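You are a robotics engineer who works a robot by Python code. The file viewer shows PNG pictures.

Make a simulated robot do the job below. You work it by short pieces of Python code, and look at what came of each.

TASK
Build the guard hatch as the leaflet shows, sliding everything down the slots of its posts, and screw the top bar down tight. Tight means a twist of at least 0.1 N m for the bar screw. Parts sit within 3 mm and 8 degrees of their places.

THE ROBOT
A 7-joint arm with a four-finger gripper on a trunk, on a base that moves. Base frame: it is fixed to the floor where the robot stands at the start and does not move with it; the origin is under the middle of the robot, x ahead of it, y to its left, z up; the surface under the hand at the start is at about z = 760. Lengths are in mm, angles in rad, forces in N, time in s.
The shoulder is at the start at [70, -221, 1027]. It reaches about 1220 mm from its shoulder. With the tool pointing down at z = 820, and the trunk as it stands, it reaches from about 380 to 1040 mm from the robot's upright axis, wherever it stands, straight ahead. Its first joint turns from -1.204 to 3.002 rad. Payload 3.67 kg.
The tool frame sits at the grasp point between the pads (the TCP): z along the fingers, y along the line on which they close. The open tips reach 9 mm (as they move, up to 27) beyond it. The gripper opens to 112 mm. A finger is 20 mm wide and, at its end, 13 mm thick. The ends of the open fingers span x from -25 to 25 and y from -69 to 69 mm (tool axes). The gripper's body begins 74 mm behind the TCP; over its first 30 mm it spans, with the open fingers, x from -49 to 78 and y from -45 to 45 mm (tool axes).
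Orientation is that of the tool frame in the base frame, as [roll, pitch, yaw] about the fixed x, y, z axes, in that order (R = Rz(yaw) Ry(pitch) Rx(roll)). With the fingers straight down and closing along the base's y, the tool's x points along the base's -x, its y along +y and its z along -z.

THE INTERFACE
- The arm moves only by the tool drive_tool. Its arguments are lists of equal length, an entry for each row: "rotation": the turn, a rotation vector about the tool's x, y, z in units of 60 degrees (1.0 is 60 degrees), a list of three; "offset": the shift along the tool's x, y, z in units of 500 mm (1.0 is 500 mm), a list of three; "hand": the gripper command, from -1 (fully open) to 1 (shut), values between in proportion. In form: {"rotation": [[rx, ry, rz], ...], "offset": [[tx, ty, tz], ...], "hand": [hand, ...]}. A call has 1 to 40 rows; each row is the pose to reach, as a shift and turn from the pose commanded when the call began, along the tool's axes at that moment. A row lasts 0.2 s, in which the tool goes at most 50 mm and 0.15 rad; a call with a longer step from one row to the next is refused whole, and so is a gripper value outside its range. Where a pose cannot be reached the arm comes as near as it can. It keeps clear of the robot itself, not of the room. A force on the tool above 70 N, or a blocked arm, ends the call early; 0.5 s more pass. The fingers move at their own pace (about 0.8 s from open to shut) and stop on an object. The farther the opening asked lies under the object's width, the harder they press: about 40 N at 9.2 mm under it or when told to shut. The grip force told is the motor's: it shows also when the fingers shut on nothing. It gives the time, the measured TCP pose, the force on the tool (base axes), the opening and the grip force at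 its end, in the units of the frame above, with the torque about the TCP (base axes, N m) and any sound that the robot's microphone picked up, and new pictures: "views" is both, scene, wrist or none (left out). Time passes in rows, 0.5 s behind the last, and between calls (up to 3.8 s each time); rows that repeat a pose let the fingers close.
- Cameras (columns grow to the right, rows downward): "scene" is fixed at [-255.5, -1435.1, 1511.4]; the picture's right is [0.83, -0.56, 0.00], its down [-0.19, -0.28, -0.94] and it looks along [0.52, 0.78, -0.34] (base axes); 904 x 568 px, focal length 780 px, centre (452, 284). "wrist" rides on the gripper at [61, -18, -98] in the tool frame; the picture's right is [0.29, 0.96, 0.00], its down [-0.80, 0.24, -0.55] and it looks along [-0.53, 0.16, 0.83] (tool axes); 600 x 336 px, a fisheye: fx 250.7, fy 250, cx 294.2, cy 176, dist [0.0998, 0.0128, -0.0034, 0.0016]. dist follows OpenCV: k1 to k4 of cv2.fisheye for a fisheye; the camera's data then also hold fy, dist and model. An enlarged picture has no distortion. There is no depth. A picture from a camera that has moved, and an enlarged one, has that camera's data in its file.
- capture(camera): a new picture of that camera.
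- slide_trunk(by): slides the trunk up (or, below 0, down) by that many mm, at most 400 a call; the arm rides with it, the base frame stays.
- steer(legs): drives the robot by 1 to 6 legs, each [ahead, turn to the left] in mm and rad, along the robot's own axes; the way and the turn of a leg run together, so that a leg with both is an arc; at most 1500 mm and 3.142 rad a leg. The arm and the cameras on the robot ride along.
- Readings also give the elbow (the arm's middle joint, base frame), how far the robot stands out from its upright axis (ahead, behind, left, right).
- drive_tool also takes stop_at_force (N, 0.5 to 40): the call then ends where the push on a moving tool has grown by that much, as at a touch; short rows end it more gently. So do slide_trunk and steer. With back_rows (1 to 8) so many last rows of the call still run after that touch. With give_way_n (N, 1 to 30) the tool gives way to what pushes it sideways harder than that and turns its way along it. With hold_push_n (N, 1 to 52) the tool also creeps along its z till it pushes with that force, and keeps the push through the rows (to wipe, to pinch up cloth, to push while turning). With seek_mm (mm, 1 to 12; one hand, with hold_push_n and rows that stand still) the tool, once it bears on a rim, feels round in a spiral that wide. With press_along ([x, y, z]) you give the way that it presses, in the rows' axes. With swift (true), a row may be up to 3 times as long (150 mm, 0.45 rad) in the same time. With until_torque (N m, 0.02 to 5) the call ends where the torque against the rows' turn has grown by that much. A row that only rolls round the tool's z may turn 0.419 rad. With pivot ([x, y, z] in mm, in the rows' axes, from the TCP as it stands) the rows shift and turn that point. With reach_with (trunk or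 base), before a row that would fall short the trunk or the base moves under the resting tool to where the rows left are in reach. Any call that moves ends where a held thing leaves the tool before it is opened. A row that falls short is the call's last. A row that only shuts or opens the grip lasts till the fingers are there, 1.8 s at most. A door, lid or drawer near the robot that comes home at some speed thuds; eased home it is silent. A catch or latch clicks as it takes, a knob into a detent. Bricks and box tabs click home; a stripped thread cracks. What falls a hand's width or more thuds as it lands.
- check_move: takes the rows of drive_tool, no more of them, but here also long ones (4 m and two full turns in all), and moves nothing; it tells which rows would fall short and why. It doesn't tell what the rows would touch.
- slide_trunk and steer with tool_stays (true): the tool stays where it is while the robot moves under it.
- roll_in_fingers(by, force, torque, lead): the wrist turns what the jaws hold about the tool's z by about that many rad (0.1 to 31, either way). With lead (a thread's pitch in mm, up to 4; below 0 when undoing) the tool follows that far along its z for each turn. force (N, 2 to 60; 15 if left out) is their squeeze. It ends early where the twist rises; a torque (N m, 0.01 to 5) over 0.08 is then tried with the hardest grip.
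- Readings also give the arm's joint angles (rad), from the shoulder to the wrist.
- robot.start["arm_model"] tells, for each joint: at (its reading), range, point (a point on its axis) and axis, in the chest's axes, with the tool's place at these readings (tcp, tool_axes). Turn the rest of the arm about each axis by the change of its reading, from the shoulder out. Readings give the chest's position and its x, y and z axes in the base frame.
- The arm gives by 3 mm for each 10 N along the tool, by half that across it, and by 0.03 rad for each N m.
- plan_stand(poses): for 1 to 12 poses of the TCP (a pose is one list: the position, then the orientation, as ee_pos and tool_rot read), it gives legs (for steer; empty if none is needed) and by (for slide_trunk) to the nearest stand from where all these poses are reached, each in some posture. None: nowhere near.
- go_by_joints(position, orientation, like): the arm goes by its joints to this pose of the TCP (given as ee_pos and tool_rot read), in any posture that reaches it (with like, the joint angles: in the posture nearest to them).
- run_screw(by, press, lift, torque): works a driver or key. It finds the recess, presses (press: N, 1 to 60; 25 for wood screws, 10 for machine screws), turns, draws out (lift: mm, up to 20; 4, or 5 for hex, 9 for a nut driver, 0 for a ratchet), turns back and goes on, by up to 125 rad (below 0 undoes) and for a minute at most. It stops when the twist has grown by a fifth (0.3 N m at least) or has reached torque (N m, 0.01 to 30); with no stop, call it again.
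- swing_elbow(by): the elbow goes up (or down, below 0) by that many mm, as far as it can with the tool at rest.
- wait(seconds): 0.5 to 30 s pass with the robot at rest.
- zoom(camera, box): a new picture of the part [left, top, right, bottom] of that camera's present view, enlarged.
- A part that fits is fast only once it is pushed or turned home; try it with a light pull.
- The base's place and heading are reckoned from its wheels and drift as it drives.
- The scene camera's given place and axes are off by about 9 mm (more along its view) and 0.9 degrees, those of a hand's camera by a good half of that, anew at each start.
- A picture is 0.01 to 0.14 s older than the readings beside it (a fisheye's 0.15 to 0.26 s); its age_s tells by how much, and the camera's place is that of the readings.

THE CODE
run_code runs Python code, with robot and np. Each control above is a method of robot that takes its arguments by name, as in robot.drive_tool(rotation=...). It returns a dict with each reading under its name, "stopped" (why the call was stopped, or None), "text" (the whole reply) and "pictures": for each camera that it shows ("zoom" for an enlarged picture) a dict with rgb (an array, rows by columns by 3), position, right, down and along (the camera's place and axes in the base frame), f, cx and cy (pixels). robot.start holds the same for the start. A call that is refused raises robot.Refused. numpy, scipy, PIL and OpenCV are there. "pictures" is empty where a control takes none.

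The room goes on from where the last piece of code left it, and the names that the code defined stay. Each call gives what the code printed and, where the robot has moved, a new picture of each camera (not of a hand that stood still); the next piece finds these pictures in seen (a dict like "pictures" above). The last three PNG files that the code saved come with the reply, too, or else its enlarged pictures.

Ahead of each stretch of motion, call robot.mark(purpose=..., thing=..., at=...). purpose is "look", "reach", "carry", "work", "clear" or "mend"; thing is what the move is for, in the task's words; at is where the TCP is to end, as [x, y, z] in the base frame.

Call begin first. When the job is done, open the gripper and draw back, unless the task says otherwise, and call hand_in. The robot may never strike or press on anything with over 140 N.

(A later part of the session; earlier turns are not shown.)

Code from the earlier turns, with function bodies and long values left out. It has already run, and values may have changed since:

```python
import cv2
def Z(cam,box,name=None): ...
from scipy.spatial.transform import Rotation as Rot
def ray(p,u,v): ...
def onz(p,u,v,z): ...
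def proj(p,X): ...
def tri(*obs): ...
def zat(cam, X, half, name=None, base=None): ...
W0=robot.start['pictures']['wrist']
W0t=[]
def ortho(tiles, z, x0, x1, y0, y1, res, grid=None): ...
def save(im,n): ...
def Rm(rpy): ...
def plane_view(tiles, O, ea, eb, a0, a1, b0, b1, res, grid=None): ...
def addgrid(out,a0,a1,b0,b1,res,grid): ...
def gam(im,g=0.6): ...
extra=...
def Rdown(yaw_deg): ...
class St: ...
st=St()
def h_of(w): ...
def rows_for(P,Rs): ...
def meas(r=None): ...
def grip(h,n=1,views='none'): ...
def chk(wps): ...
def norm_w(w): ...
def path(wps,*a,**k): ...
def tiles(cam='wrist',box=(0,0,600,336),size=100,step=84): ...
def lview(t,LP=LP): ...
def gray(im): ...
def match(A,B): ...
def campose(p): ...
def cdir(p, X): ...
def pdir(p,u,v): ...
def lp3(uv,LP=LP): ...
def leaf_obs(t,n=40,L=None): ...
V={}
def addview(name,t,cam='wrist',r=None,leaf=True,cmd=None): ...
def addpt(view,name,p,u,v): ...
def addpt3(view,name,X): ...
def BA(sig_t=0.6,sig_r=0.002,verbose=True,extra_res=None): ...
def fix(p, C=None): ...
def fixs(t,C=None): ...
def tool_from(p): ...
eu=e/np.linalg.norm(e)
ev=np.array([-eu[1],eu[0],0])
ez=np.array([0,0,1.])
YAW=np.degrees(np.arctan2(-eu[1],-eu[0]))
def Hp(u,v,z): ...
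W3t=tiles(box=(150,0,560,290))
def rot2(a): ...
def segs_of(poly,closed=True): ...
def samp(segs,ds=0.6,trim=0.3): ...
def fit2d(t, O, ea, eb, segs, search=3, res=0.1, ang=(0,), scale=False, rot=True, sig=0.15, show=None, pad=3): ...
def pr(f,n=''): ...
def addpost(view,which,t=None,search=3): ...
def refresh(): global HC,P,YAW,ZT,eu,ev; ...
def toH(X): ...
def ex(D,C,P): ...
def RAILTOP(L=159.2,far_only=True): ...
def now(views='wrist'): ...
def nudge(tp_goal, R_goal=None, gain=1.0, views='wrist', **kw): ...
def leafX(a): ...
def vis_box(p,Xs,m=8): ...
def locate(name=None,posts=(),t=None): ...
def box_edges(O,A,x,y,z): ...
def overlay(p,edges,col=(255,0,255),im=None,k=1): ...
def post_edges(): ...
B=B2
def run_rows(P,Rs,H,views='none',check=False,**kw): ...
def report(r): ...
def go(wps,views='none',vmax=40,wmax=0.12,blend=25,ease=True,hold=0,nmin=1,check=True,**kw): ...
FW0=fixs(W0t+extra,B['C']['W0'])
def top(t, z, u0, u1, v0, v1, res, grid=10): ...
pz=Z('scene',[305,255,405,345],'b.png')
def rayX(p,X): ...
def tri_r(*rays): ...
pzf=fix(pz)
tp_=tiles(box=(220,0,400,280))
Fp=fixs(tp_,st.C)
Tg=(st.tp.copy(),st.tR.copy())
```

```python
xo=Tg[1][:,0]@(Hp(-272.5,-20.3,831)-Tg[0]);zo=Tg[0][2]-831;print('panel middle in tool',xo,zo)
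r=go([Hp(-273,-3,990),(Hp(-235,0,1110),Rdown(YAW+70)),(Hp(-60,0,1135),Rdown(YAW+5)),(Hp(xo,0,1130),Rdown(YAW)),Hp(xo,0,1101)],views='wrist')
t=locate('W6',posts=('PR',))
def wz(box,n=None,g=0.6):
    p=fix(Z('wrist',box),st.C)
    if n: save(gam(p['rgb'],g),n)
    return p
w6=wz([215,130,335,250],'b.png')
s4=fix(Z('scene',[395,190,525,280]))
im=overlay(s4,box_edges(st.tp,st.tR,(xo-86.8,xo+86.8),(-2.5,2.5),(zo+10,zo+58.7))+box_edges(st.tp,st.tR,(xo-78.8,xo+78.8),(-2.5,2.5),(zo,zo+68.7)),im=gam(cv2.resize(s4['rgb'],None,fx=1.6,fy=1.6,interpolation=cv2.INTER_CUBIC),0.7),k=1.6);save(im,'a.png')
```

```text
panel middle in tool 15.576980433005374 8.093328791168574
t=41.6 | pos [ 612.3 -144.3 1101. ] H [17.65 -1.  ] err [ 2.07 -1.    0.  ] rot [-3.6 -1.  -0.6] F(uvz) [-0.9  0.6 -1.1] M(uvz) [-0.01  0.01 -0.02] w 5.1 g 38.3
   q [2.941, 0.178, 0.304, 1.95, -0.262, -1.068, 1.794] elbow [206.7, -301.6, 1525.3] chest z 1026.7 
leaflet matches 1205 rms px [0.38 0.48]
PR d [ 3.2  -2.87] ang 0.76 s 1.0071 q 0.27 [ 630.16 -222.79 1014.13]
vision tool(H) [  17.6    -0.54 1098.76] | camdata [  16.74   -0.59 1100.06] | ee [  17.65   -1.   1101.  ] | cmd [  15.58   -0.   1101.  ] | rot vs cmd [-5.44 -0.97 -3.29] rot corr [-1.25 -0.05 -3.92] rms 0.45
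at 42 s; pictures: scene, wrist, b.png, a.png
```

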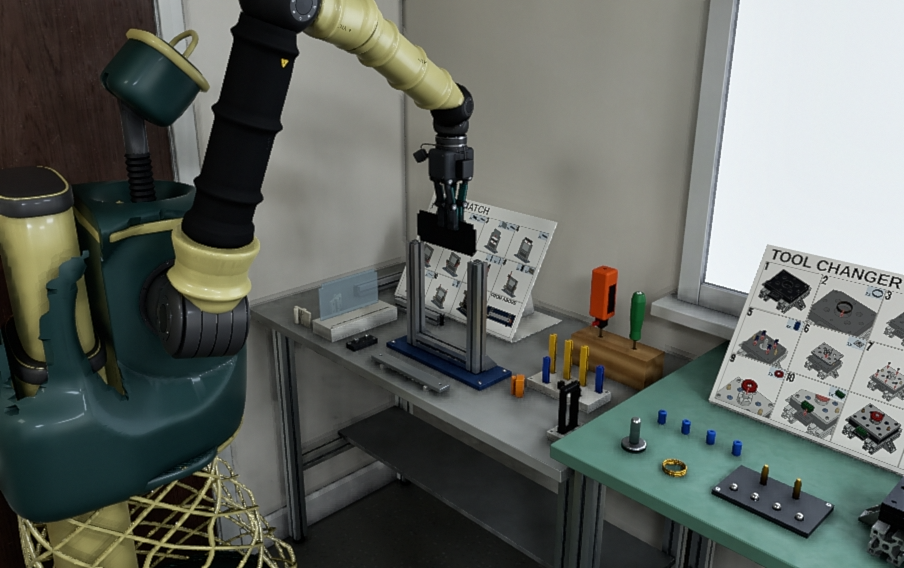

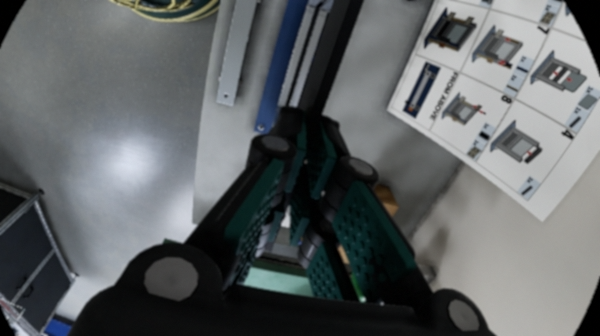

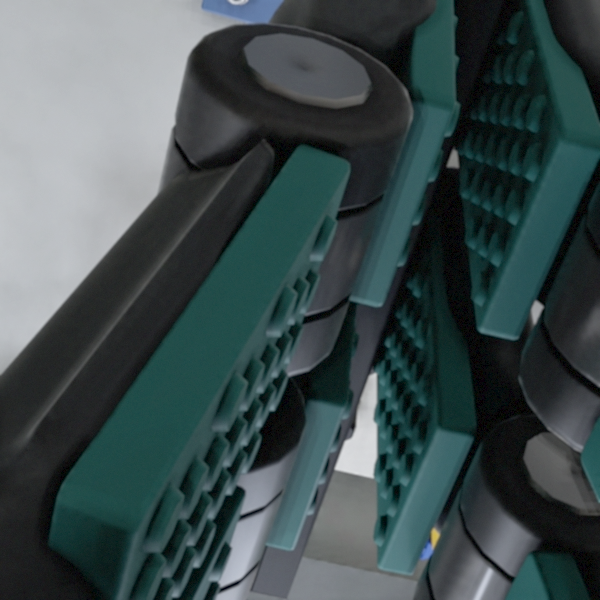

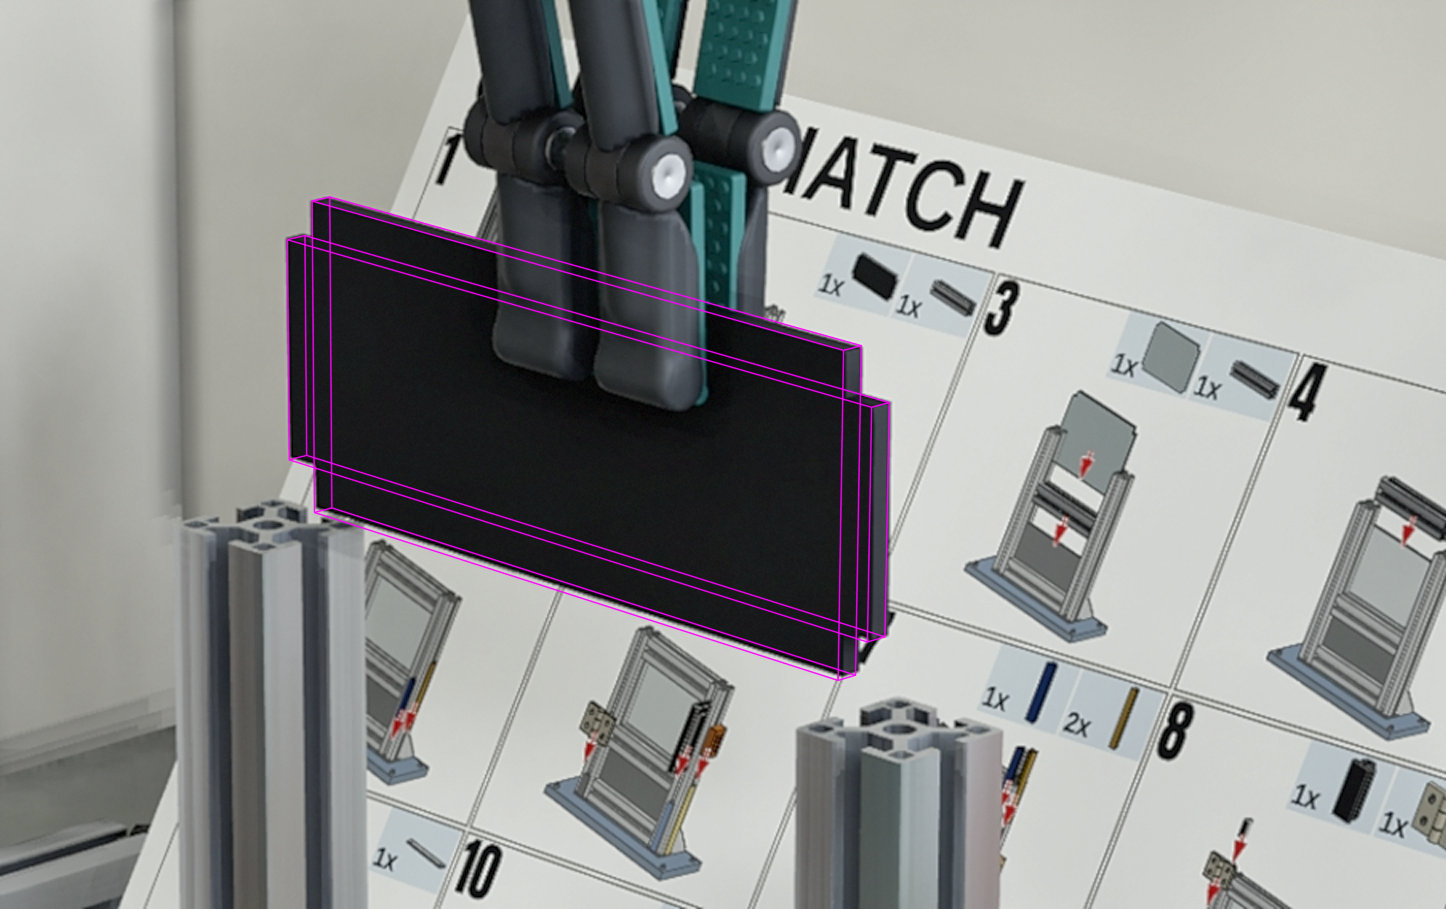

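```python
def part_pose(c):   # where a point given in tool axes is, in the hatch frame
    return toH(st.tp+st.tR@np.array(c))
def yaw_err(goal): 
    x=st.tR[:,0];return (np.arctan2(x[1],x[0])-np.radians(goal)+np.pi)%(2*np.pi)-np.pi
def Rz(a): return Rot.from_rotvec([0,0,a]).as_matrix()
c=part_pose([xo,0,zo+63]);print(c,yaw_err(YAW))
p_=st.p-c[0]*eu-c[1]*ev
r=go([(p_-3*ez,Rz(-yaw_err(YAW))@st.R),p_-12*ez],vmax=4,ease=False,blend=0.1,views='wrist',stop_at_force=8)
t=locate('W7');print(part_pose([xo,0,zo+58]),yaw_err(YAW))
def panel_ov(xo,zo,Hh,box=[395,190,525,280],n='a.png'):
    s4=fix(Z('scene',box))
    im=overlay(s4,box_edges(st.tp,st.tR,(xo-86.8,xo+86.8),(-2.5,2.5),(zo+10,zo+Hh-10)),im=gam(cv2.resize(s4['rgb'],None,fx=1.3,fy=1.3,interpolation=cv2.INTER_CUBIC),0.7),k=1.3);save(im,n)
panel_ov(xo,zo,68)
```

```text
[   2.09   -0.87 1027.66] -0.003285971975622637
t=42.9 | pos [ 612.4 -139.9 1088.4] H [13.33 -0.13] err [-0.15 -1.   -0.6 ] rot [-3.6  1.  -3.9] F(uvz) [-0.8 -1.6 -0.5] M(uvz) [-0.02 -0.05  0.  ] w 5.1 g 38.1
   q [2.929, 0.171, 0.302, 1.96, -0.26, -1.044, 1.796] elbow [214.2, -299.2, 1522.2] chest z 1026.6 
leaflet matches 1204 rms px [0.41 0.41]
vision tool(H) [  14.7     0.84 1087.84] | camdata [  13.92    0.21 1088.95] | ee [  13.33   -0.13 1088.4 ] | cmd [  13.49    0.87 1089.  ] | rot vs cmd [-5.46  0.08 -4.43] rot corr [-1.7   0.78 -1.05] rms 0.44
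[  -0.88    0.49 1021.74] -0.0011431138462580925
at 43 s; pictures: scene, wrist, a.png
```

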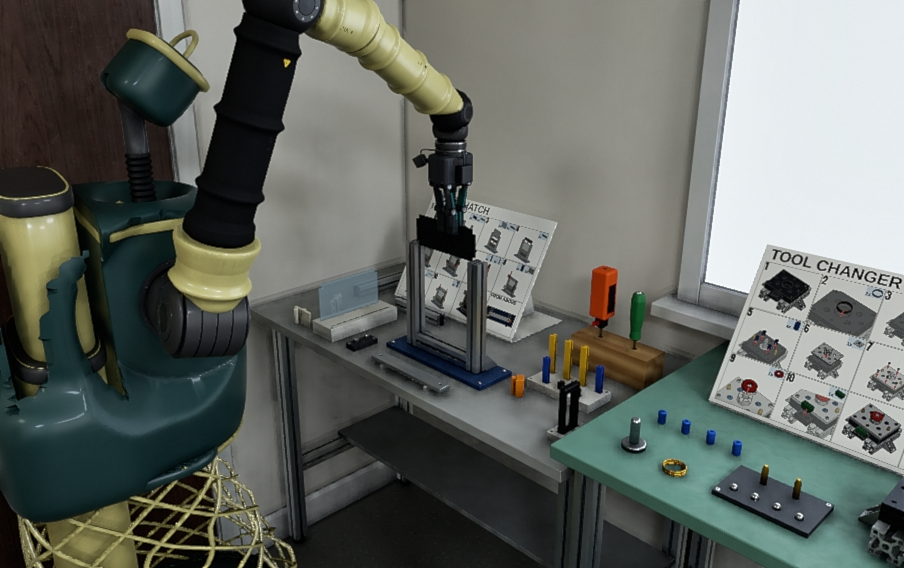

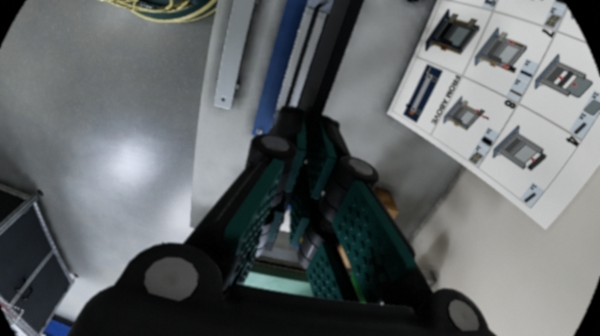

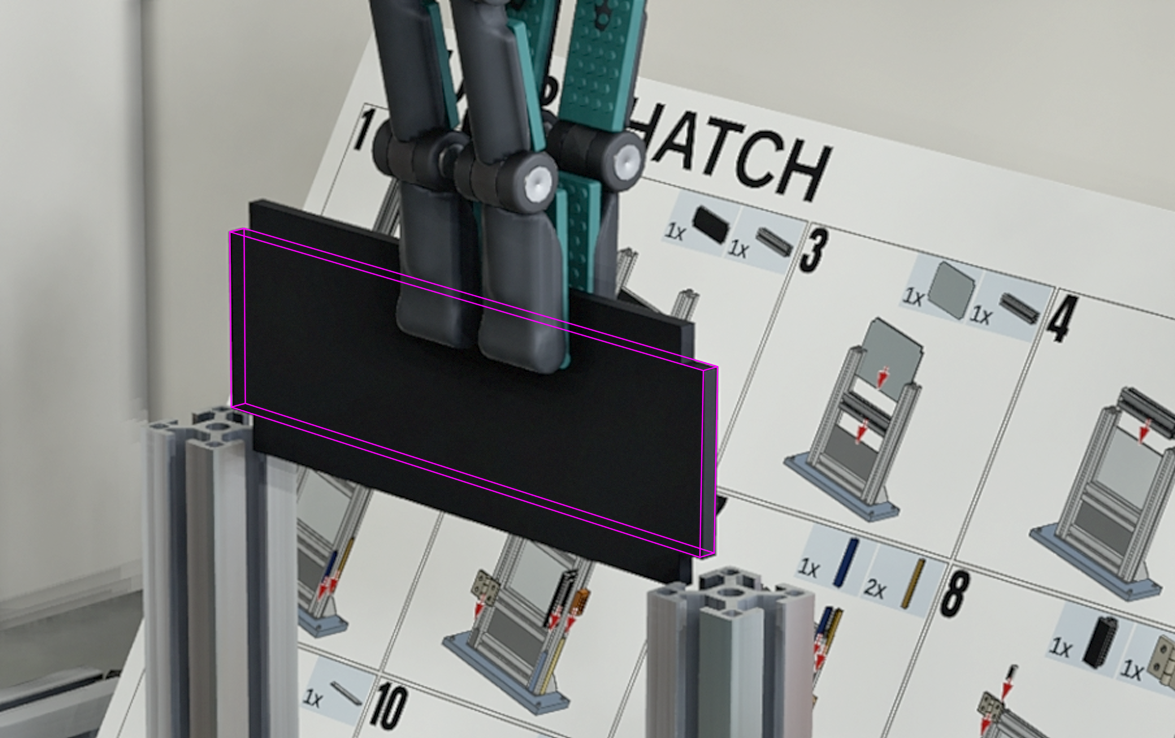

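```python
p_=st.p+0.6*eu-0.35*ev
r=go([p_-2*ez,p_-18*ez],vmax=3,ease=False,blend=0.1,stop_at_force=8)
if r['stopped'] is None and r['ft_force'][2]<4:
    r=go([st.p+(890-st.p[2])*ez],vmax=25,blend=1)
    r=go([st.p+(864-st.p[2])*ez],vmax=3,ease=False,views='wrist',stop_at_force=10)
t=locate();print(part_pose([xo,0,zo]));panel_ov(xo,zo,68,[385,290,525,385])
```

```text
t=44.6 | pos [ 614.1 -141.9 1069.8] H [15.6   1.19] err [ 1.51  0.67 -1.2 ] rot [-3.6  1.  -3.9] F(uvz) [ 0.4 -0.3 -0.2] M(uvz) [-0.   -0.01  0.02] w 5.1 g 38.4
   q [2.911, 0.173, 0.302, 1.983, -0.274, -1.005, 1.806] elbow [219.7, -301.8, 1521.4] chest z 1026.8 
t=46.9 | pos [ 613.3 -138.6  889.6] H [12.21  0.98] err [-1.87  0.46 -0.4 ] rot [ 5.6 -1.   3.1] F(uvz) [-0.6 -0.2 -1.1] M(uvz) [ 0.04  0.01 -0.03] w 5.1 g 38.3
   q [2.69, 0.105, 0.248, 2.119, -0.346, -0.625, 1.854] elbow [331.1, -269.5, 1477.3] chest z 1027.0 
t=49.2 | pos [ 613.8 -140.1  871.2] H [13.78  1.21] err [-0.31  0.69  0.  ] rot [ 5.6 -3.   3.2] F(uvz) [-1.3  1.2  1.8] M(uvz) [-0.02 -0.09 -0.02] w 5.1 g 38.9
   q [2.663, 0.091, 0.236, 2.124, -0.344, -0.588, 1.85] elbow [339.8, -259.8, 1471.8] chest z 1026.8 ["stopped in row 9: the force on the tool changed by as much as was asked; the commanded pose now lies on the row's line, as far along as the tool got"]
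leaflet matches 440 rms px [0.36 0.34]
vision tool(H) [ 15.84   0.99 870.24] | camdata [ 15.85   0.81 871.53] | ee [ 13.78   1.21 871.2 ] | cmd [ 14.09   0.52 871.2 ] | rot vs cmd [ 4.05 -0.55  1.1 ] rot corr [-1.41  0.33 -1.47] rms 0.35
[  0.27   0.95 862.14]
at 49 s; pictures: scene, wrist, a.png
```

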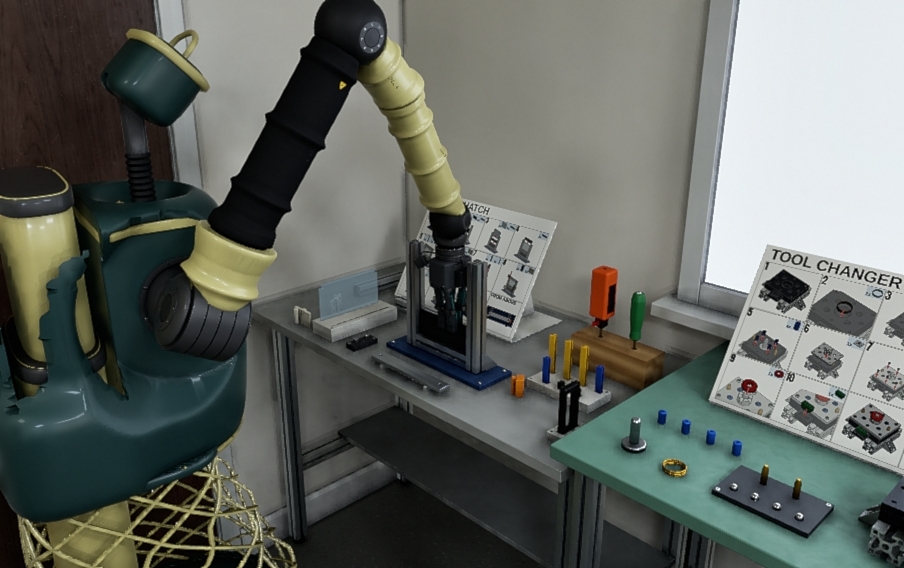

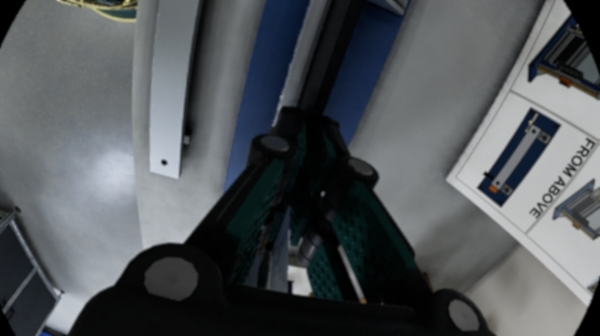

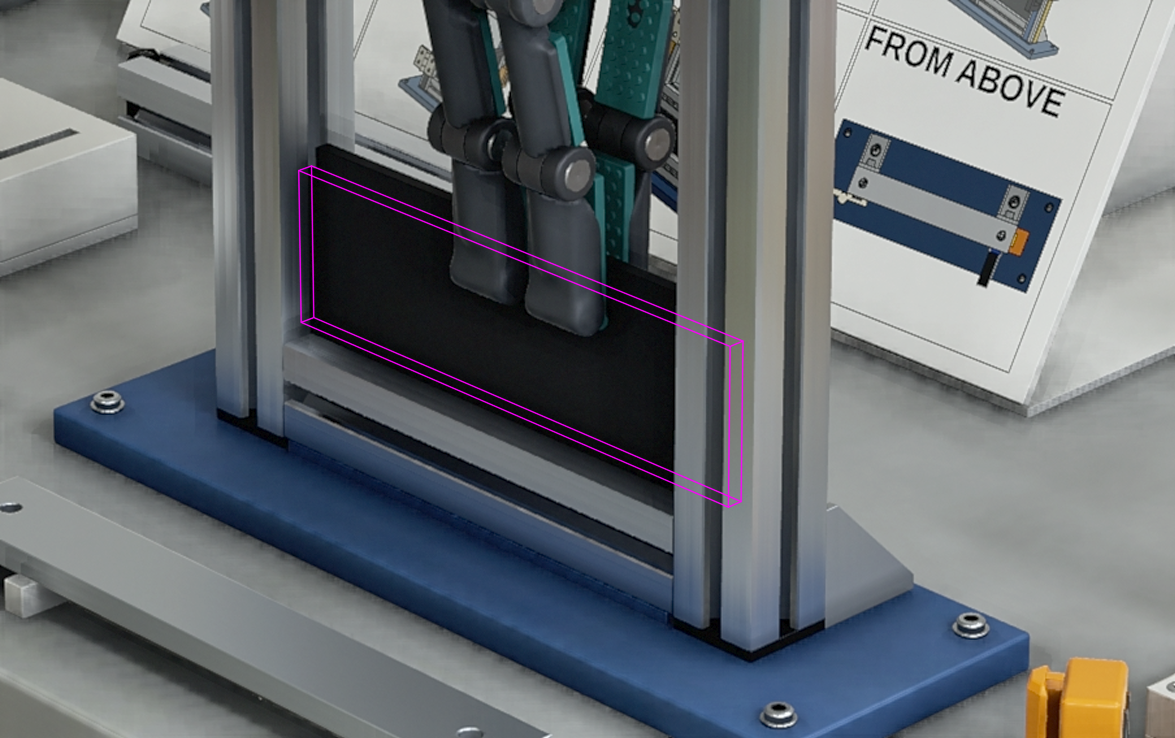

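```python
FW0=fixs(W0t+extra,B['C']['W0'])
save(gam(top(FW0,787,-500,-90,60,280,0.3),0.7),'a.png')
def RAILFULL(L=159.0):
    s=[]
    for sg in(1,-1):
        for x0 in(-L/2,L/2): s+=[((x0,sg*3.45),(x0,sg*14.2))]
        s+=[((-L/2+1,sg*3.45),(L/2-1,sg*3.45)),((-L/2+1,sg*14.8),(L/2-1,sg*14.8))]
    return [(np.array(a,float),np.array(b,float)) for a,b in s]
Xl=leafX(V['W3']['leaf'][0]);Hl=toH(Xl);A=np.c_[Hl[:,0],Hl[:,2]-757,np.ones(len(Hl))];co=np.linalg.lstsq(A,Hl[:,1],rcond=None)[0];print('leaflet v = a*u + b*(z-757) + c',co)
```

```text
leaflet v = a*u + b*(z-757) + c [ -0.     0.58 172.67]
at 49 s; pictures: a.png
```

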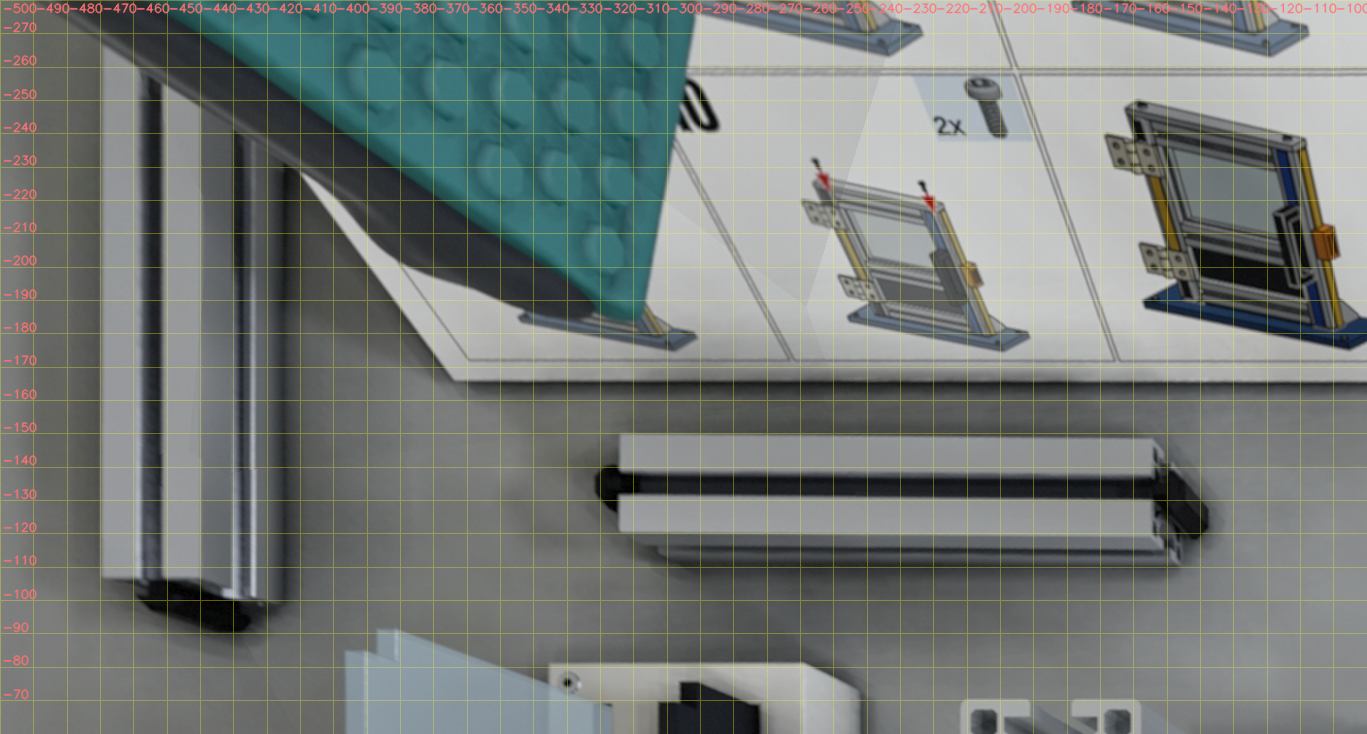

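```python
f2=fit2d(FW0,Hp(-234.3,134.5,787),eu,ev,RAILFULL(),search=2,res=0.15,sig=0.3);pr(f2);print(toH(f2['X']))
robot.mark(purpose='clear',thing='black panel',at=Hp(15,0,1060).tolist())
grip(h_of(24))
r=go([(Hp(14.5,0,1000),None,h_of(30))],vmax=45)
c2=toH(f2['X']);y2=YAW+f2['ang']
robot.mark(purpose='reach',thing='second rail',at=Hp(c2[0]+15,c2[1],790).tolist())
r=go([(Hp(14.5,5,1075),None,h_of(42)),(Hp(-120,105,1075),Rdown(y2)),Hp(c2[0]+15,c2[1]-4,980),Hp(c2[0]+15,c2[1],845)],views='wrist')
t=locate('W8')
Fp=fixs(tiles(box=(220,0,400,280)),st.C)
f=fit2d(Fp,f2['X'],-eu,-ev,RAILFULL(),search=2,show='a.png');pr(f);print(toH(f['X']))
```

```text
d [-0.7   0.12] ang -0.55 s 1.0000 q 0.66 [701.65 128.18 787.  ]
[-235.    134.62  787.  ]
t=49.9 | pos [ 612.9 -139.7  871.4] H [13.22  0.4 ] err [-0.86 -0.13  0.2 ] rot [ 5.6 -3.   3.2] F(uvz) [-0.5 -0.2  0.7] M(uvz) [0. 0. 0.] w 23.9 g 0.1
   q [2.663, 0.089, 0.237, 2.124, -0.342, -0.588, 1.85] elbow [341.8, -255.8, 1470.7] chest z 1027.0 
t=51.8 | pos [ 614.2 -139.4 1000. ] H [13.16  1.73] err [-1.34  1.73  0.  ] rot [-1.6 -0.   3.1] F(uvz) [-0.1 -0.1  0.5] M(uvz) [ 0.01 -0.   -0.01] w 29.6 g 0.1
   q [2.838, 0.147, 0.279, 2.049, -0.291, -0.859, 1.812] elbow [256.1, -288.6, 1510.9] chest z 1026.9 
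t=55.1 | pos [704.1 112.5 845.1] H [-219.14  134.29] err [ 0.86 -0.33  0.1 ] rot [ 0.7  6.  -1. ] F(uvz) [0.8 0.9 0.5] M(uvz) [-0.02 -0.02  0.03] w 41.5 g 0.1
   q [2.461, -0.239, 0.442, 1.695, -0.147, -0.74, 2.004] elbow [412.1, -81.9, 1396.8] chest z 1026.9 
leaflet matches 322 rms px [0.5 0.4]
vision tool(H) [-217.89  134.35  847.79] | camdata [-218.53  133.46  844.57] | ee [-219.14  134.29  845.1 ] | cmd [-220.    134.62  845.  ] | rot vs cmd [-0.25  4.37 -2.15] rot corr [-1.05 -0.98 -1.21] rms 0.63
 d [-1.11 -0.06] ang -0.64 s 1.0000 q 0.62 [701.9 127.1 787. ]
[-233.9   134.68  787.  ]
at 55 s; pictures: scene, wrist, a.png
```

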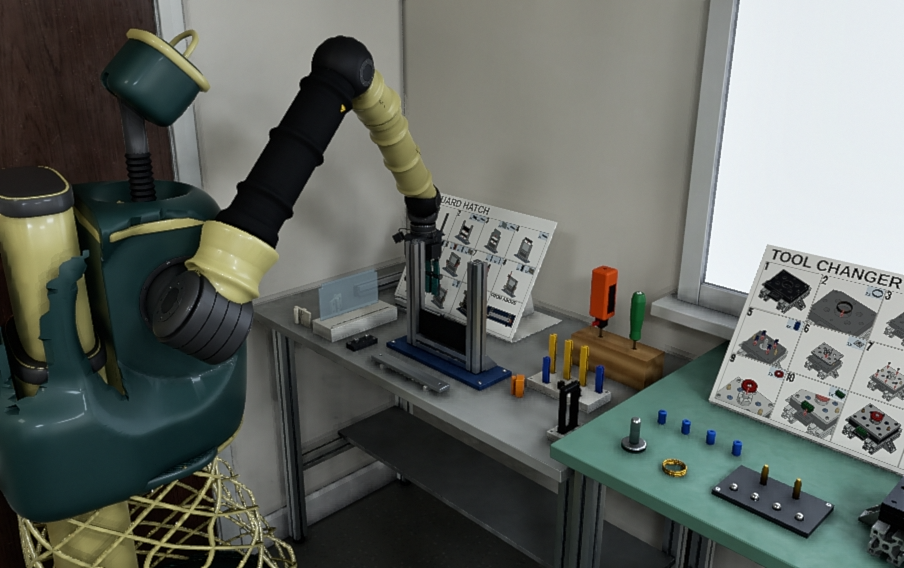

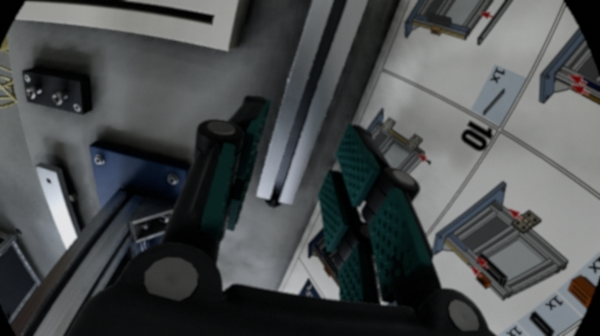

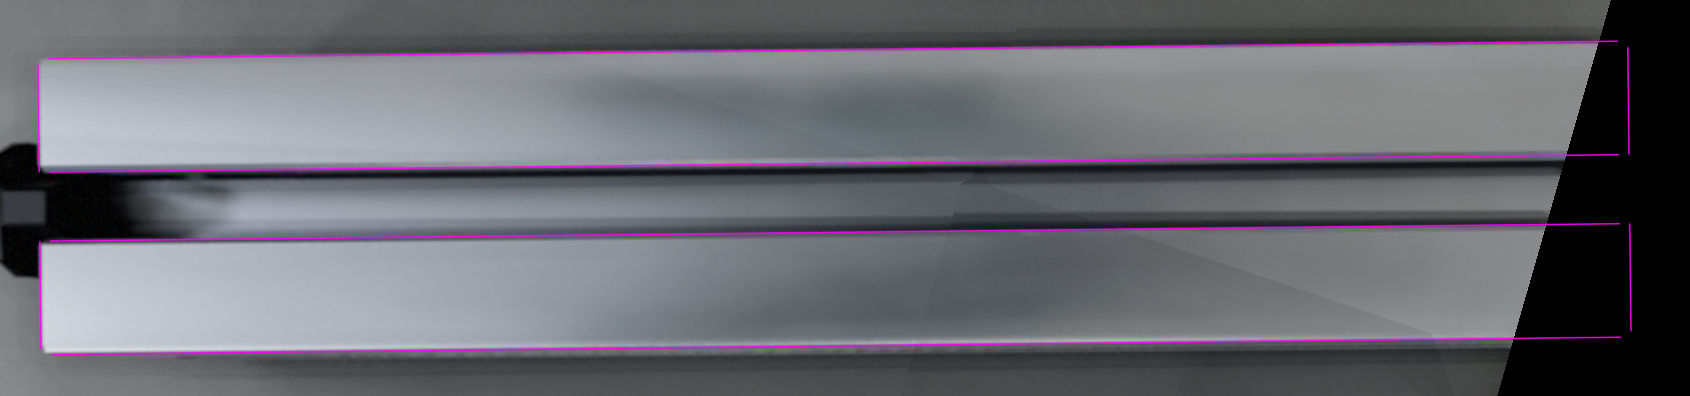

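```python
B=BA(0.7,0.002,extra_res=ex);refresh();HA=np.array([eu,ev,ez]).T
for n in V:
    if V[n]['cam']=='wrist':
        tp,tR=tool_from(fix(W0,B['C'][n]));t0,_=tool_from(fix(dict(W0,position=V[n]['G'][0],right=V[n]['G'][1][:,0],down=V[n]['G'][1][:,1],along=V[n]['G'][1][:,2])))
        print(n,'vis-cmd',HA.T@(tp-V[n]['cmd'][0]),'vis-ee',HA.T@(tp-V[n]['ee'][0]),'vis-camdata',HA.T@(tp-t0),'rot vis-cmd',HA.T@Rot.from_matrix(tR@V[n]['cmd'][1].T).as_rotvec()*1000)
```

```text
D [-0.54 -1.88 -0.14] [13.05 -5.35 -3.29] +- [0.37 0.53 0.68] [0.94 1.16 1.41]
S [ -5.95 -12.56   0.22] [-14.28   8.34  -1.72] plane [-0.01 -0.03 -7.17]
{'prior': 0.83, 'view': 1.03, 'ptsW0': 0.79, 'leafW1': 0.29, 'ptsW1': 1.01, 'leafS': 0.4, 'ptsS': 0.51, 'leafW2': 0.39, 'ptsW2': 0.61, 'leafW3': 0.45, 'ptsW3': 0.5, 'leafW4': 0.39, 'leafW5': 0.55, 'leafW6': 0.43, 'leafW7': 0.44, 'leafW8': 0.43, 'extra': 0.58}
W0 corr [-0.66 -0.07 -0.28] [-0.05 -1.31  0.17] | ee-cmd [0. 0. 0.]
W1 corr [0.3  0.34 0.21] [-0.93  2.07 -0.38] | ee-cmd [-0.3  2.1 -1.4]
W2 corr [ 0.33 -0.47 -0.37] [-0.09  0.15  0.65] | ee-cmd [ 1.   1.1 -0.8]
W3 corr [-0.91  0.46 -0.45] [-1.05 -1.06 -0.89] | ee-cmd [0.78 0.15 0.6 ]
W4 corr [0.18 0.41 1.86] [ 1.44 -0.9   6.84] | ee-cmd [ 1.06  0.25 -0.63]
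W5 corr [-0.56  0.02  0.12] [-0.67  1.1   0.39] | ee-cmd [-0.66  1.02 -1.3 ]
W6 corr [-0.01 -0.46 -1.23] [-0.38  0.08 -3.  ] | ee-cmd [-0.62 -2.21  0.  ]
W7 corr [ 0.51 -0.43 -0.95] [ 0.32  0.88 -0.1 ] | ee-cmd [-1.01 -0.03 -0.6 ]
W8 corr [0.72 0.15 2.93] [-1.63  1.17 -0.38] | ee-cmd [-0.17 -0.91  0.1 ]
PR [ 626.65 -219.91 1014.1 ] +- [0.47 0.49 0.88]
PL [ 593.31  -33.01 1014.15] +- [0.43 0.48 0.89]
r1a [ 776.   -209.    786.33] +- [0.59 0.54 1.02]
r1b [ 772.15 -179.99  786.63] +- [0.57 0.53 1.02]
r1c [ 934.43 -192.82  786.7 ] +- [0.68 0.61 1.01]
r1d [ 931.73 -163.48  786.37] +- [0.74 0.61 1.1 ]
HC [ 609.98 -126.46 1014.12] yaw 100.1128715673991 spacing 189.85508455114544
W0 vis-cmd [ 0.97 -1.02 -1.26] vis-ee [ 0.97 -1.02 -1.26] vis-camdata [-0.03 -0.54 -0.2 ] rot vis-cmd [0.64 0.59 0.98]
W1 vis-cmd [-0.54 -0.82 -1.07] vis-ee [ 1.58 -0.89  0.33] vis-camdata [-0.2   0.15  0.07] rot vis-cmd [-3.16  2.97  0.01]
W2 vis-cmd [-0.18  1.48 -2.5 ] vis-ee [ 0.73  0.3  -1.7 ] vis-camdata [ 0.48  0.21 -0.38] rot vis-cmd [ 0.1  -0.44  0.51]
W3 vis-cmd [ 0.01 -0.34 -0.28] vis-ee [ 0.02 -1.13 -0.88] vis-camdata [-0.48 -0.78 -0.36] rot vis-cmd [ 1.12 -2.93  0.78]
W4 vis-cmd [0.51 2.35 0.27] vis-ee [0.56 1.27 0.9 ] vis-camdata [-0.62  0.78  1.81] rot vis-cmd [ 1.04 -4.12  6.05]
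W5 vis-cmd [ 0.22 -1.55 -2.85] vis-ee [ 1.34 -1.08 -1.55] vis-camdata [-0.09 -0.67  0.04] rot vis-cmd [-0.89  0.51 -0.48]
W6 vis-cmd [ 1.58 -0.48 -2.15] vis-ee [-0.49  0.52 -2.15] vis-camdata [ 0.54 -0.29 -1.21] rot vis-cmd [-4.34 -1.28 -2.37]
W7 vis-cmd [ 0.79  0.08 -1.05] vis-ee [ 0.95  1.08 -0.45] vis-camdata [ 0.47  0.34 -1.  ] rot vis-cmd [-4.58 -0.23 -3.47]
W8 vis-cmd [ 1.49 -0.19  2.55] vis-ee [0.63 0.14 2.45] vis-camdata [0.12 0.57 2.99] rot vis-cmd [-0.63  3.96 -1.32]
at 55 s; pictures: none, as the robot has not moved
```

```python
r=go([st.p+0.3*ev-0.8*eu-57*ez],vmax=20)
r=grip(1.0,1,views='wrist')
t=locate();Tg=(st.tp.copy(),st.tR.copy())
def rail_in_hand(z0,show='a.png'):
    # fit the rail's top in tool axes; its height follows from its apparent width
    tt=fixs(tiles(box=(220,0,420,280)));tp,tR=tool_from(tt[0]);z=z0
    for it in range(2):
        f=fit2d(tt,tp+z*tR[:,2]+15*tR[:,0],tR[:,0],tR[:,1],RAILTOP(159.0),search=4 if it==0 else 3,show=show)
        x=15+f['d'][0];print('rail in hand: z',round(z,2),'x',round(x,2),'y',round(f['d'][1],2),'ang',round(f['ang'],2),'q',round(f['q'],2))
        break
    return x,f['d'][1],f['ang']
zo=st.tp[2]-786.5;print('expected x',Tg[1][:,0]@(f2['X']-Tg[0]),'z',zo)
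xo,yo,ao=rail_in_hand(zo)
```

```text
t=56.6 | pos [705.3 114.9 788.2] H [-220.87  136.22] err [-0.49  0.97  0.2 ] rot [ 0.6  4.  -1. ] F(uvz) [-1.3 -0.1  0. ] M(uvz) [-0.02 -0.03  0.01] w 41.5 g 0.2
   q [2.368, -0.244, 0.442, 1.695, -0.227, -0.665, 2.066] elbow [442.4, -81.4, 1363.6] chest z 1029.3 
t=57.5 | pos [705.8 114.8 788.3] H [-220.69  136.69] err [-0.3   1.45  0.3 ] rot [ 0.6  4.  -1. ] F(uvz) [-0. -0. -0.] M(uvz) [-0.03 -0.05 -0.07] w 29.9 g 39.9
   q [2.368, -0.244, 0.442, 1.693, -0.225, -0.667, 2.066] elbow [442.4, -81.4, 1363.6] chest z 1029.3 
leaflet matches 58 rms px [0.39 0.45]
vision tool(H) [-219.36  135.66  786.09] | camdata [-219.37  135.96  786.71] | ee [-220.69  136.69  788.3 ] | cmd [-220.38  135.24  788.  ] | rot vs cmd [-2.82  4.25 -2.66] rot corr [-0.49  0.61 -0.42] rms 0.30
expected x 15.21594379259614 z -0.4128114071595519
rail in hand: z -0.41 x 13.71 y -0.57 ang -0.15 q 0.46
at 58 s; pictures: scene, wrist, a.png
```

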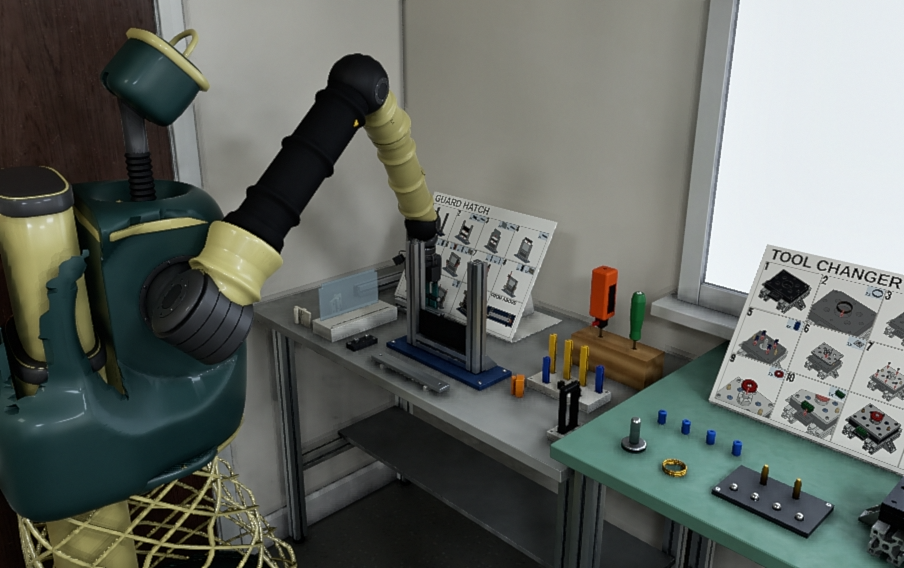

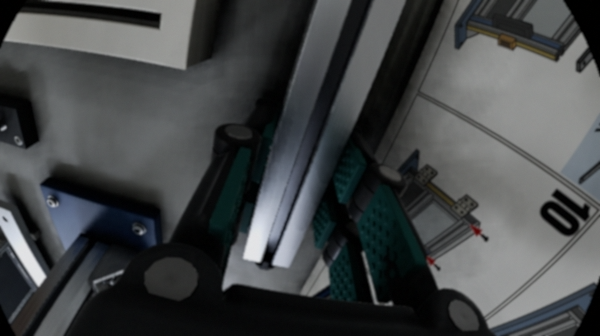

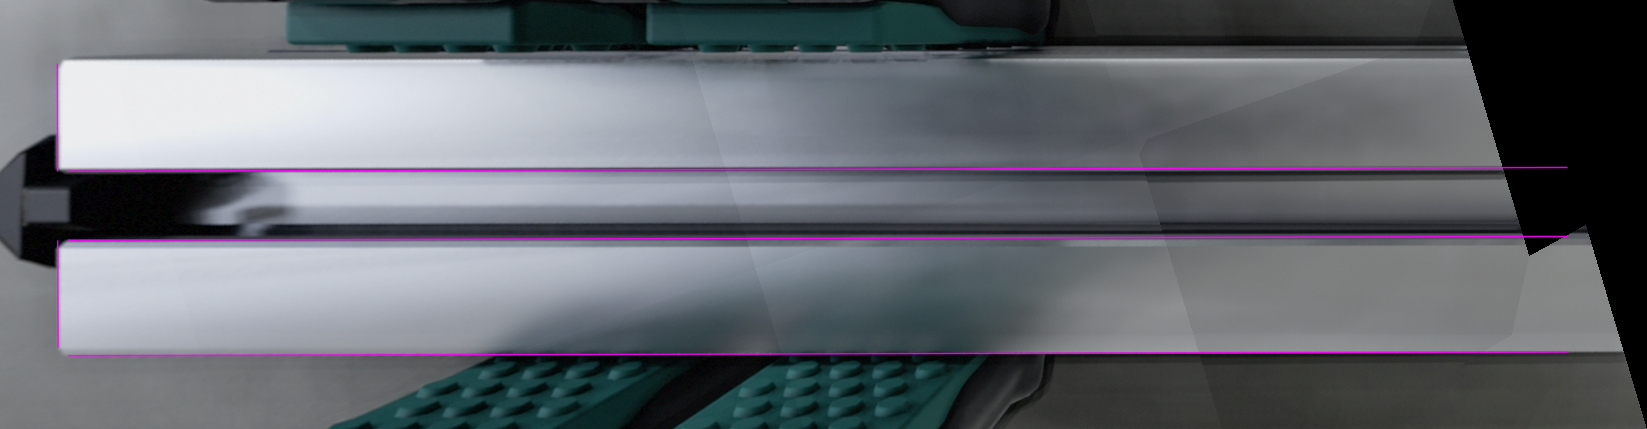

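```python
def prof_edges(tt,z,xs):
    tp,tR=tool_from(tt[0]);res=0.04;out=[]
    for x0,x1 in xs:
        im=plane_view(tt,tp+z*tR[:,2],tR[:,0],tR[:,1],x0,x1,-18,18,res).astype(float).mean(2)
        g=np.gradient(cv2.GaussianBlur(im.mean(1)[:,None],(0,0),2)[:,0]);y=np.arange(len(g))*res-18
        def pk(a,b,s):
            m=(y>a)&(y<b);i=np.argmax(s*g*m);w=np.maximum(s*g[i-5:i+6],0)**2;return (y[i-5:i+6]*w).sum()/w.sum()
        out.append([pk(-16,-13.5,1),pk(-5,-2.5,-1),pk(2.3,4.5,1),pk(13.5,16.5,-1)])
    im=plane_view(tt,tp+z*tR[:,2],tR[:,0],tR[:,1],-72,-58,-12,12,res).astype(float).mean(2);im=np.vstack([im[:150],im[-150:]])
    g=np.gradient(cv2.GaussianBlur(im.mean(0)[None],(0,0),2)[0]);i=g.argmax()
    return np.array(out),i*res-72
tt2=fixs(tiles(box=(220,0,420,280)))
for nm,tt,z in (('rail1',fixs(W3t),2.0),('rail2',tt2,-0.4)):
    e,xe=prof_edges(tt,z,[(-62,-52),(-50,-40),(40,50),(55,65)]);print(nm,e,'widths',e[:,3]-e[:,0],'end',xe)
save(np.zeros((8,8,3),np.uint8),'a.png')
```

```text
rail1 [[-15.    -3.66   3.11  14.55]
 [-15.01  -3.69   3.13  14.54]
 [-15.15  -3.86   3.    14.47]
 [-15.16  -3.89   2.45  14.39]] widths [29.55 29.55 29.62 29.56] end -63.8
rail2 [[-14.96  -4.09   3.17  14.56]
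 [-14.98  -4.13   3.16  14.5 ]
 [-15.1   -3.84   2.47  14.35]
 [-15.11  -3.87   2.44  14.32]] widths [29.52 29.49 29.45 29.43] end -65.72
at 58 s; pictures: a.png
```

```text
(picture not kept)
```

```python
xo,yo,zo=13.6,-0.3,-0.3
robot.mark(purpose='carry',thing='second rail',at=Hp(xo,0,884).tolist())
c=toH(st.p)
r=go([Hp(c[0],c[1]-1,850),Hp(c[0]+15,c[1]-10,1000),(Hp(-130,90,1085),Rdown(YAW)),Hp(xo-0.8,0,1085),Hp(xo-0.8,0,1053.5)],views='wrist')
t=locate('W9');print(part_pose([xo,yo,zo+30]),yaw_err(YAW))
def part_ov(boxes,box,n='a.png',k=1.3):
    s4=fix(Z('scene',box));E=sum([box_edges(st.tp,st.tR,*b) for b in boxes],[])
    im=overlay(s4,E,im=gam(cv2.resize(s4['rgb'],None,fx=k,fy=k,interpolation=cv2.INTER_CUBIC),0.75),k=k);save(im,n);return s4
s4=part_ov([((xo-79.5,xo+79.5),(yo-15,yo+15),(zo,zo+30))],[400,215,500,278])
```

```text
t=61.1 | pos [ 610.4 -139.3 1053.2] H [12.71 -1.84] err [-0.09 -1.84 -0.3 ] rot [ 1.6 -1.  -3.3] F(uvz) [ 0.5 -0.5 -2.3] M(uvz) [ 0.01 -0.02 -0.01] w 29.9 g 39.5
   q [2.885, 0.209, 0.332, 2.007, -0.335, -0.981, 1.869] elbow [231.6, -317.6, 1512.6] chest z 1029.0 
leaflet matches 1180 rms px [0.39 0.43]
vision tool(H) [  13.56   -1.24 1051.9 ] | camdata [  13.54   -0.55 1052.15] | ee [  12.71   -1.84 1053.2 ] | cmd [  12.8   -0.  1053.5] | rot vs cmd [-0.37 -0.02 -2.47] rot corr [-2.45 -1.04 -1.12] rms 0.33
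[  -0.04   -1.52 1022.2 ] -0.002466970552740033
at 61 s; pictures: scene, wrist, a.png
```

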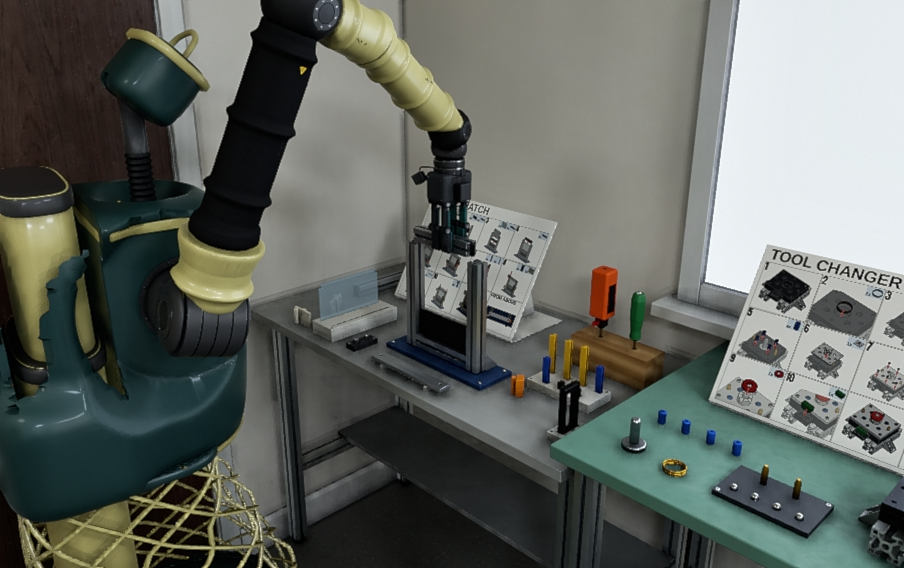

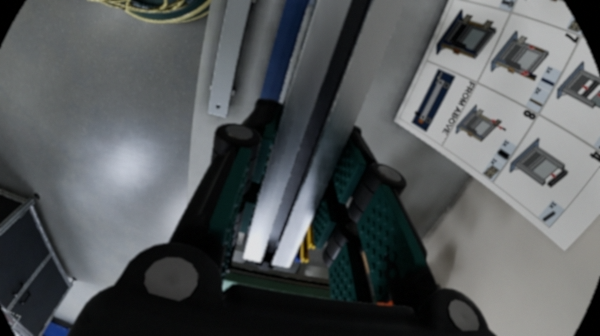

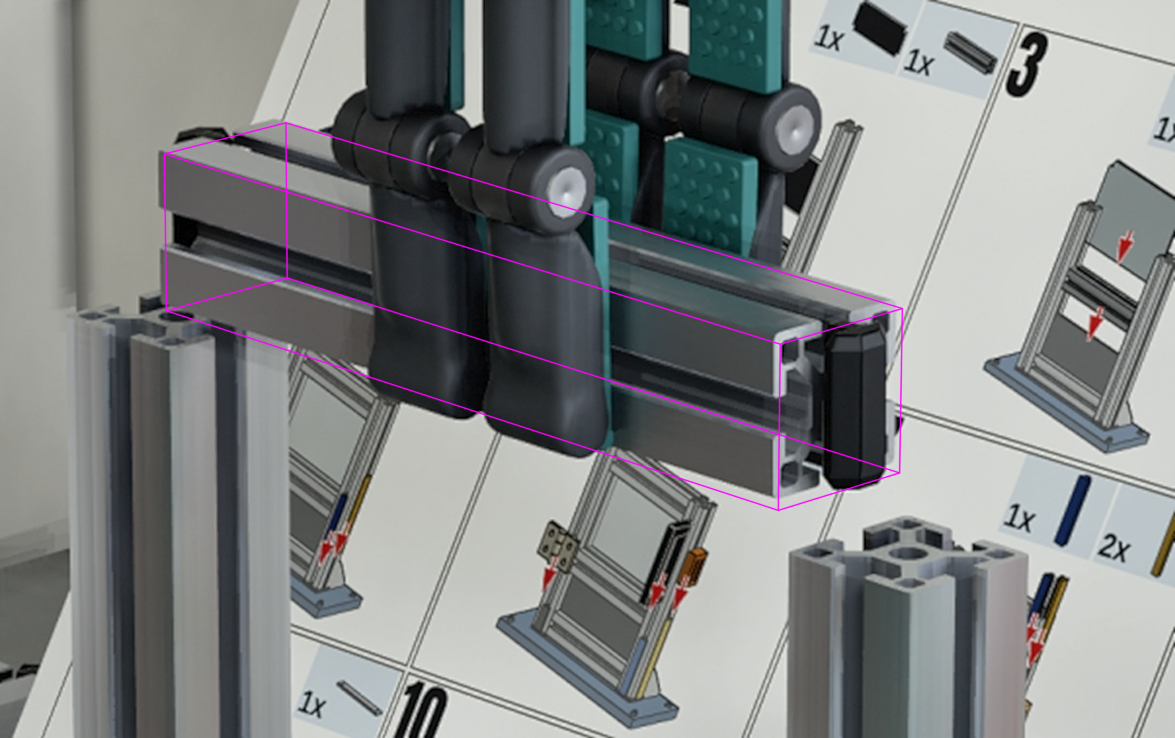

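```python
p_=st.p+0.4*eu+1.5*ev
Rt=Rot.from_rotvec(0.003*ev+0.002*ez).as_matrix()@st.R
r=go([(p_-3*ez,Rt),p_-20*ez],vmax=3,ease=False,blend=0.1,views='wrist',stop_at_force=8)
t=locate();print(part_pose([xo,yo,zo+30]),yaw_err(YAW))
s4=part_ov([((xo-79.5,xo+79.5),(yo-15,yo+15),(zo,zo+30))],[400,215,500,278])
```

```text
t=62.8 | pos [ 613.9 -138.6 1044.1] H [12.64  1.72] err [-0.56  0.22  0.  ] rot [ 1.6  2.  -6.3] F(uvz) [ 0.4 -0.6  0.1] M(uvz) [ 0.02 -0.19  0.01] w 29.9 g 39.5
   q [2.871, 0.206, 0.326, 2.009, -0.333, -0.958, 1.864] elbow [240.0, -317.0, 1511.6] chest z 1028.9 ["stopped in row 6: the force on the tool changed by as much as was asked; the commanded pose now lies on the row's line, as far along as the tool got"]
leaflet matches 1194 rms px [0.34 0.43]
vision tool(H) [  14.29    2.43 1042.45] | camdata [  13.33    3.19 1042.  ] | ee [  12.64    1.72 1044.1 ] | cmd [  13.2    1.5 1044.1] | rot vs cmd [ 1.79  2.56 -6.03] rot corr [-0.31  0.37 -1.22] rms 0.39
[   0.52    2.24 1012.82] -0.00402266586973532
at 63 s; pictures: scene, wrist, a.png
```

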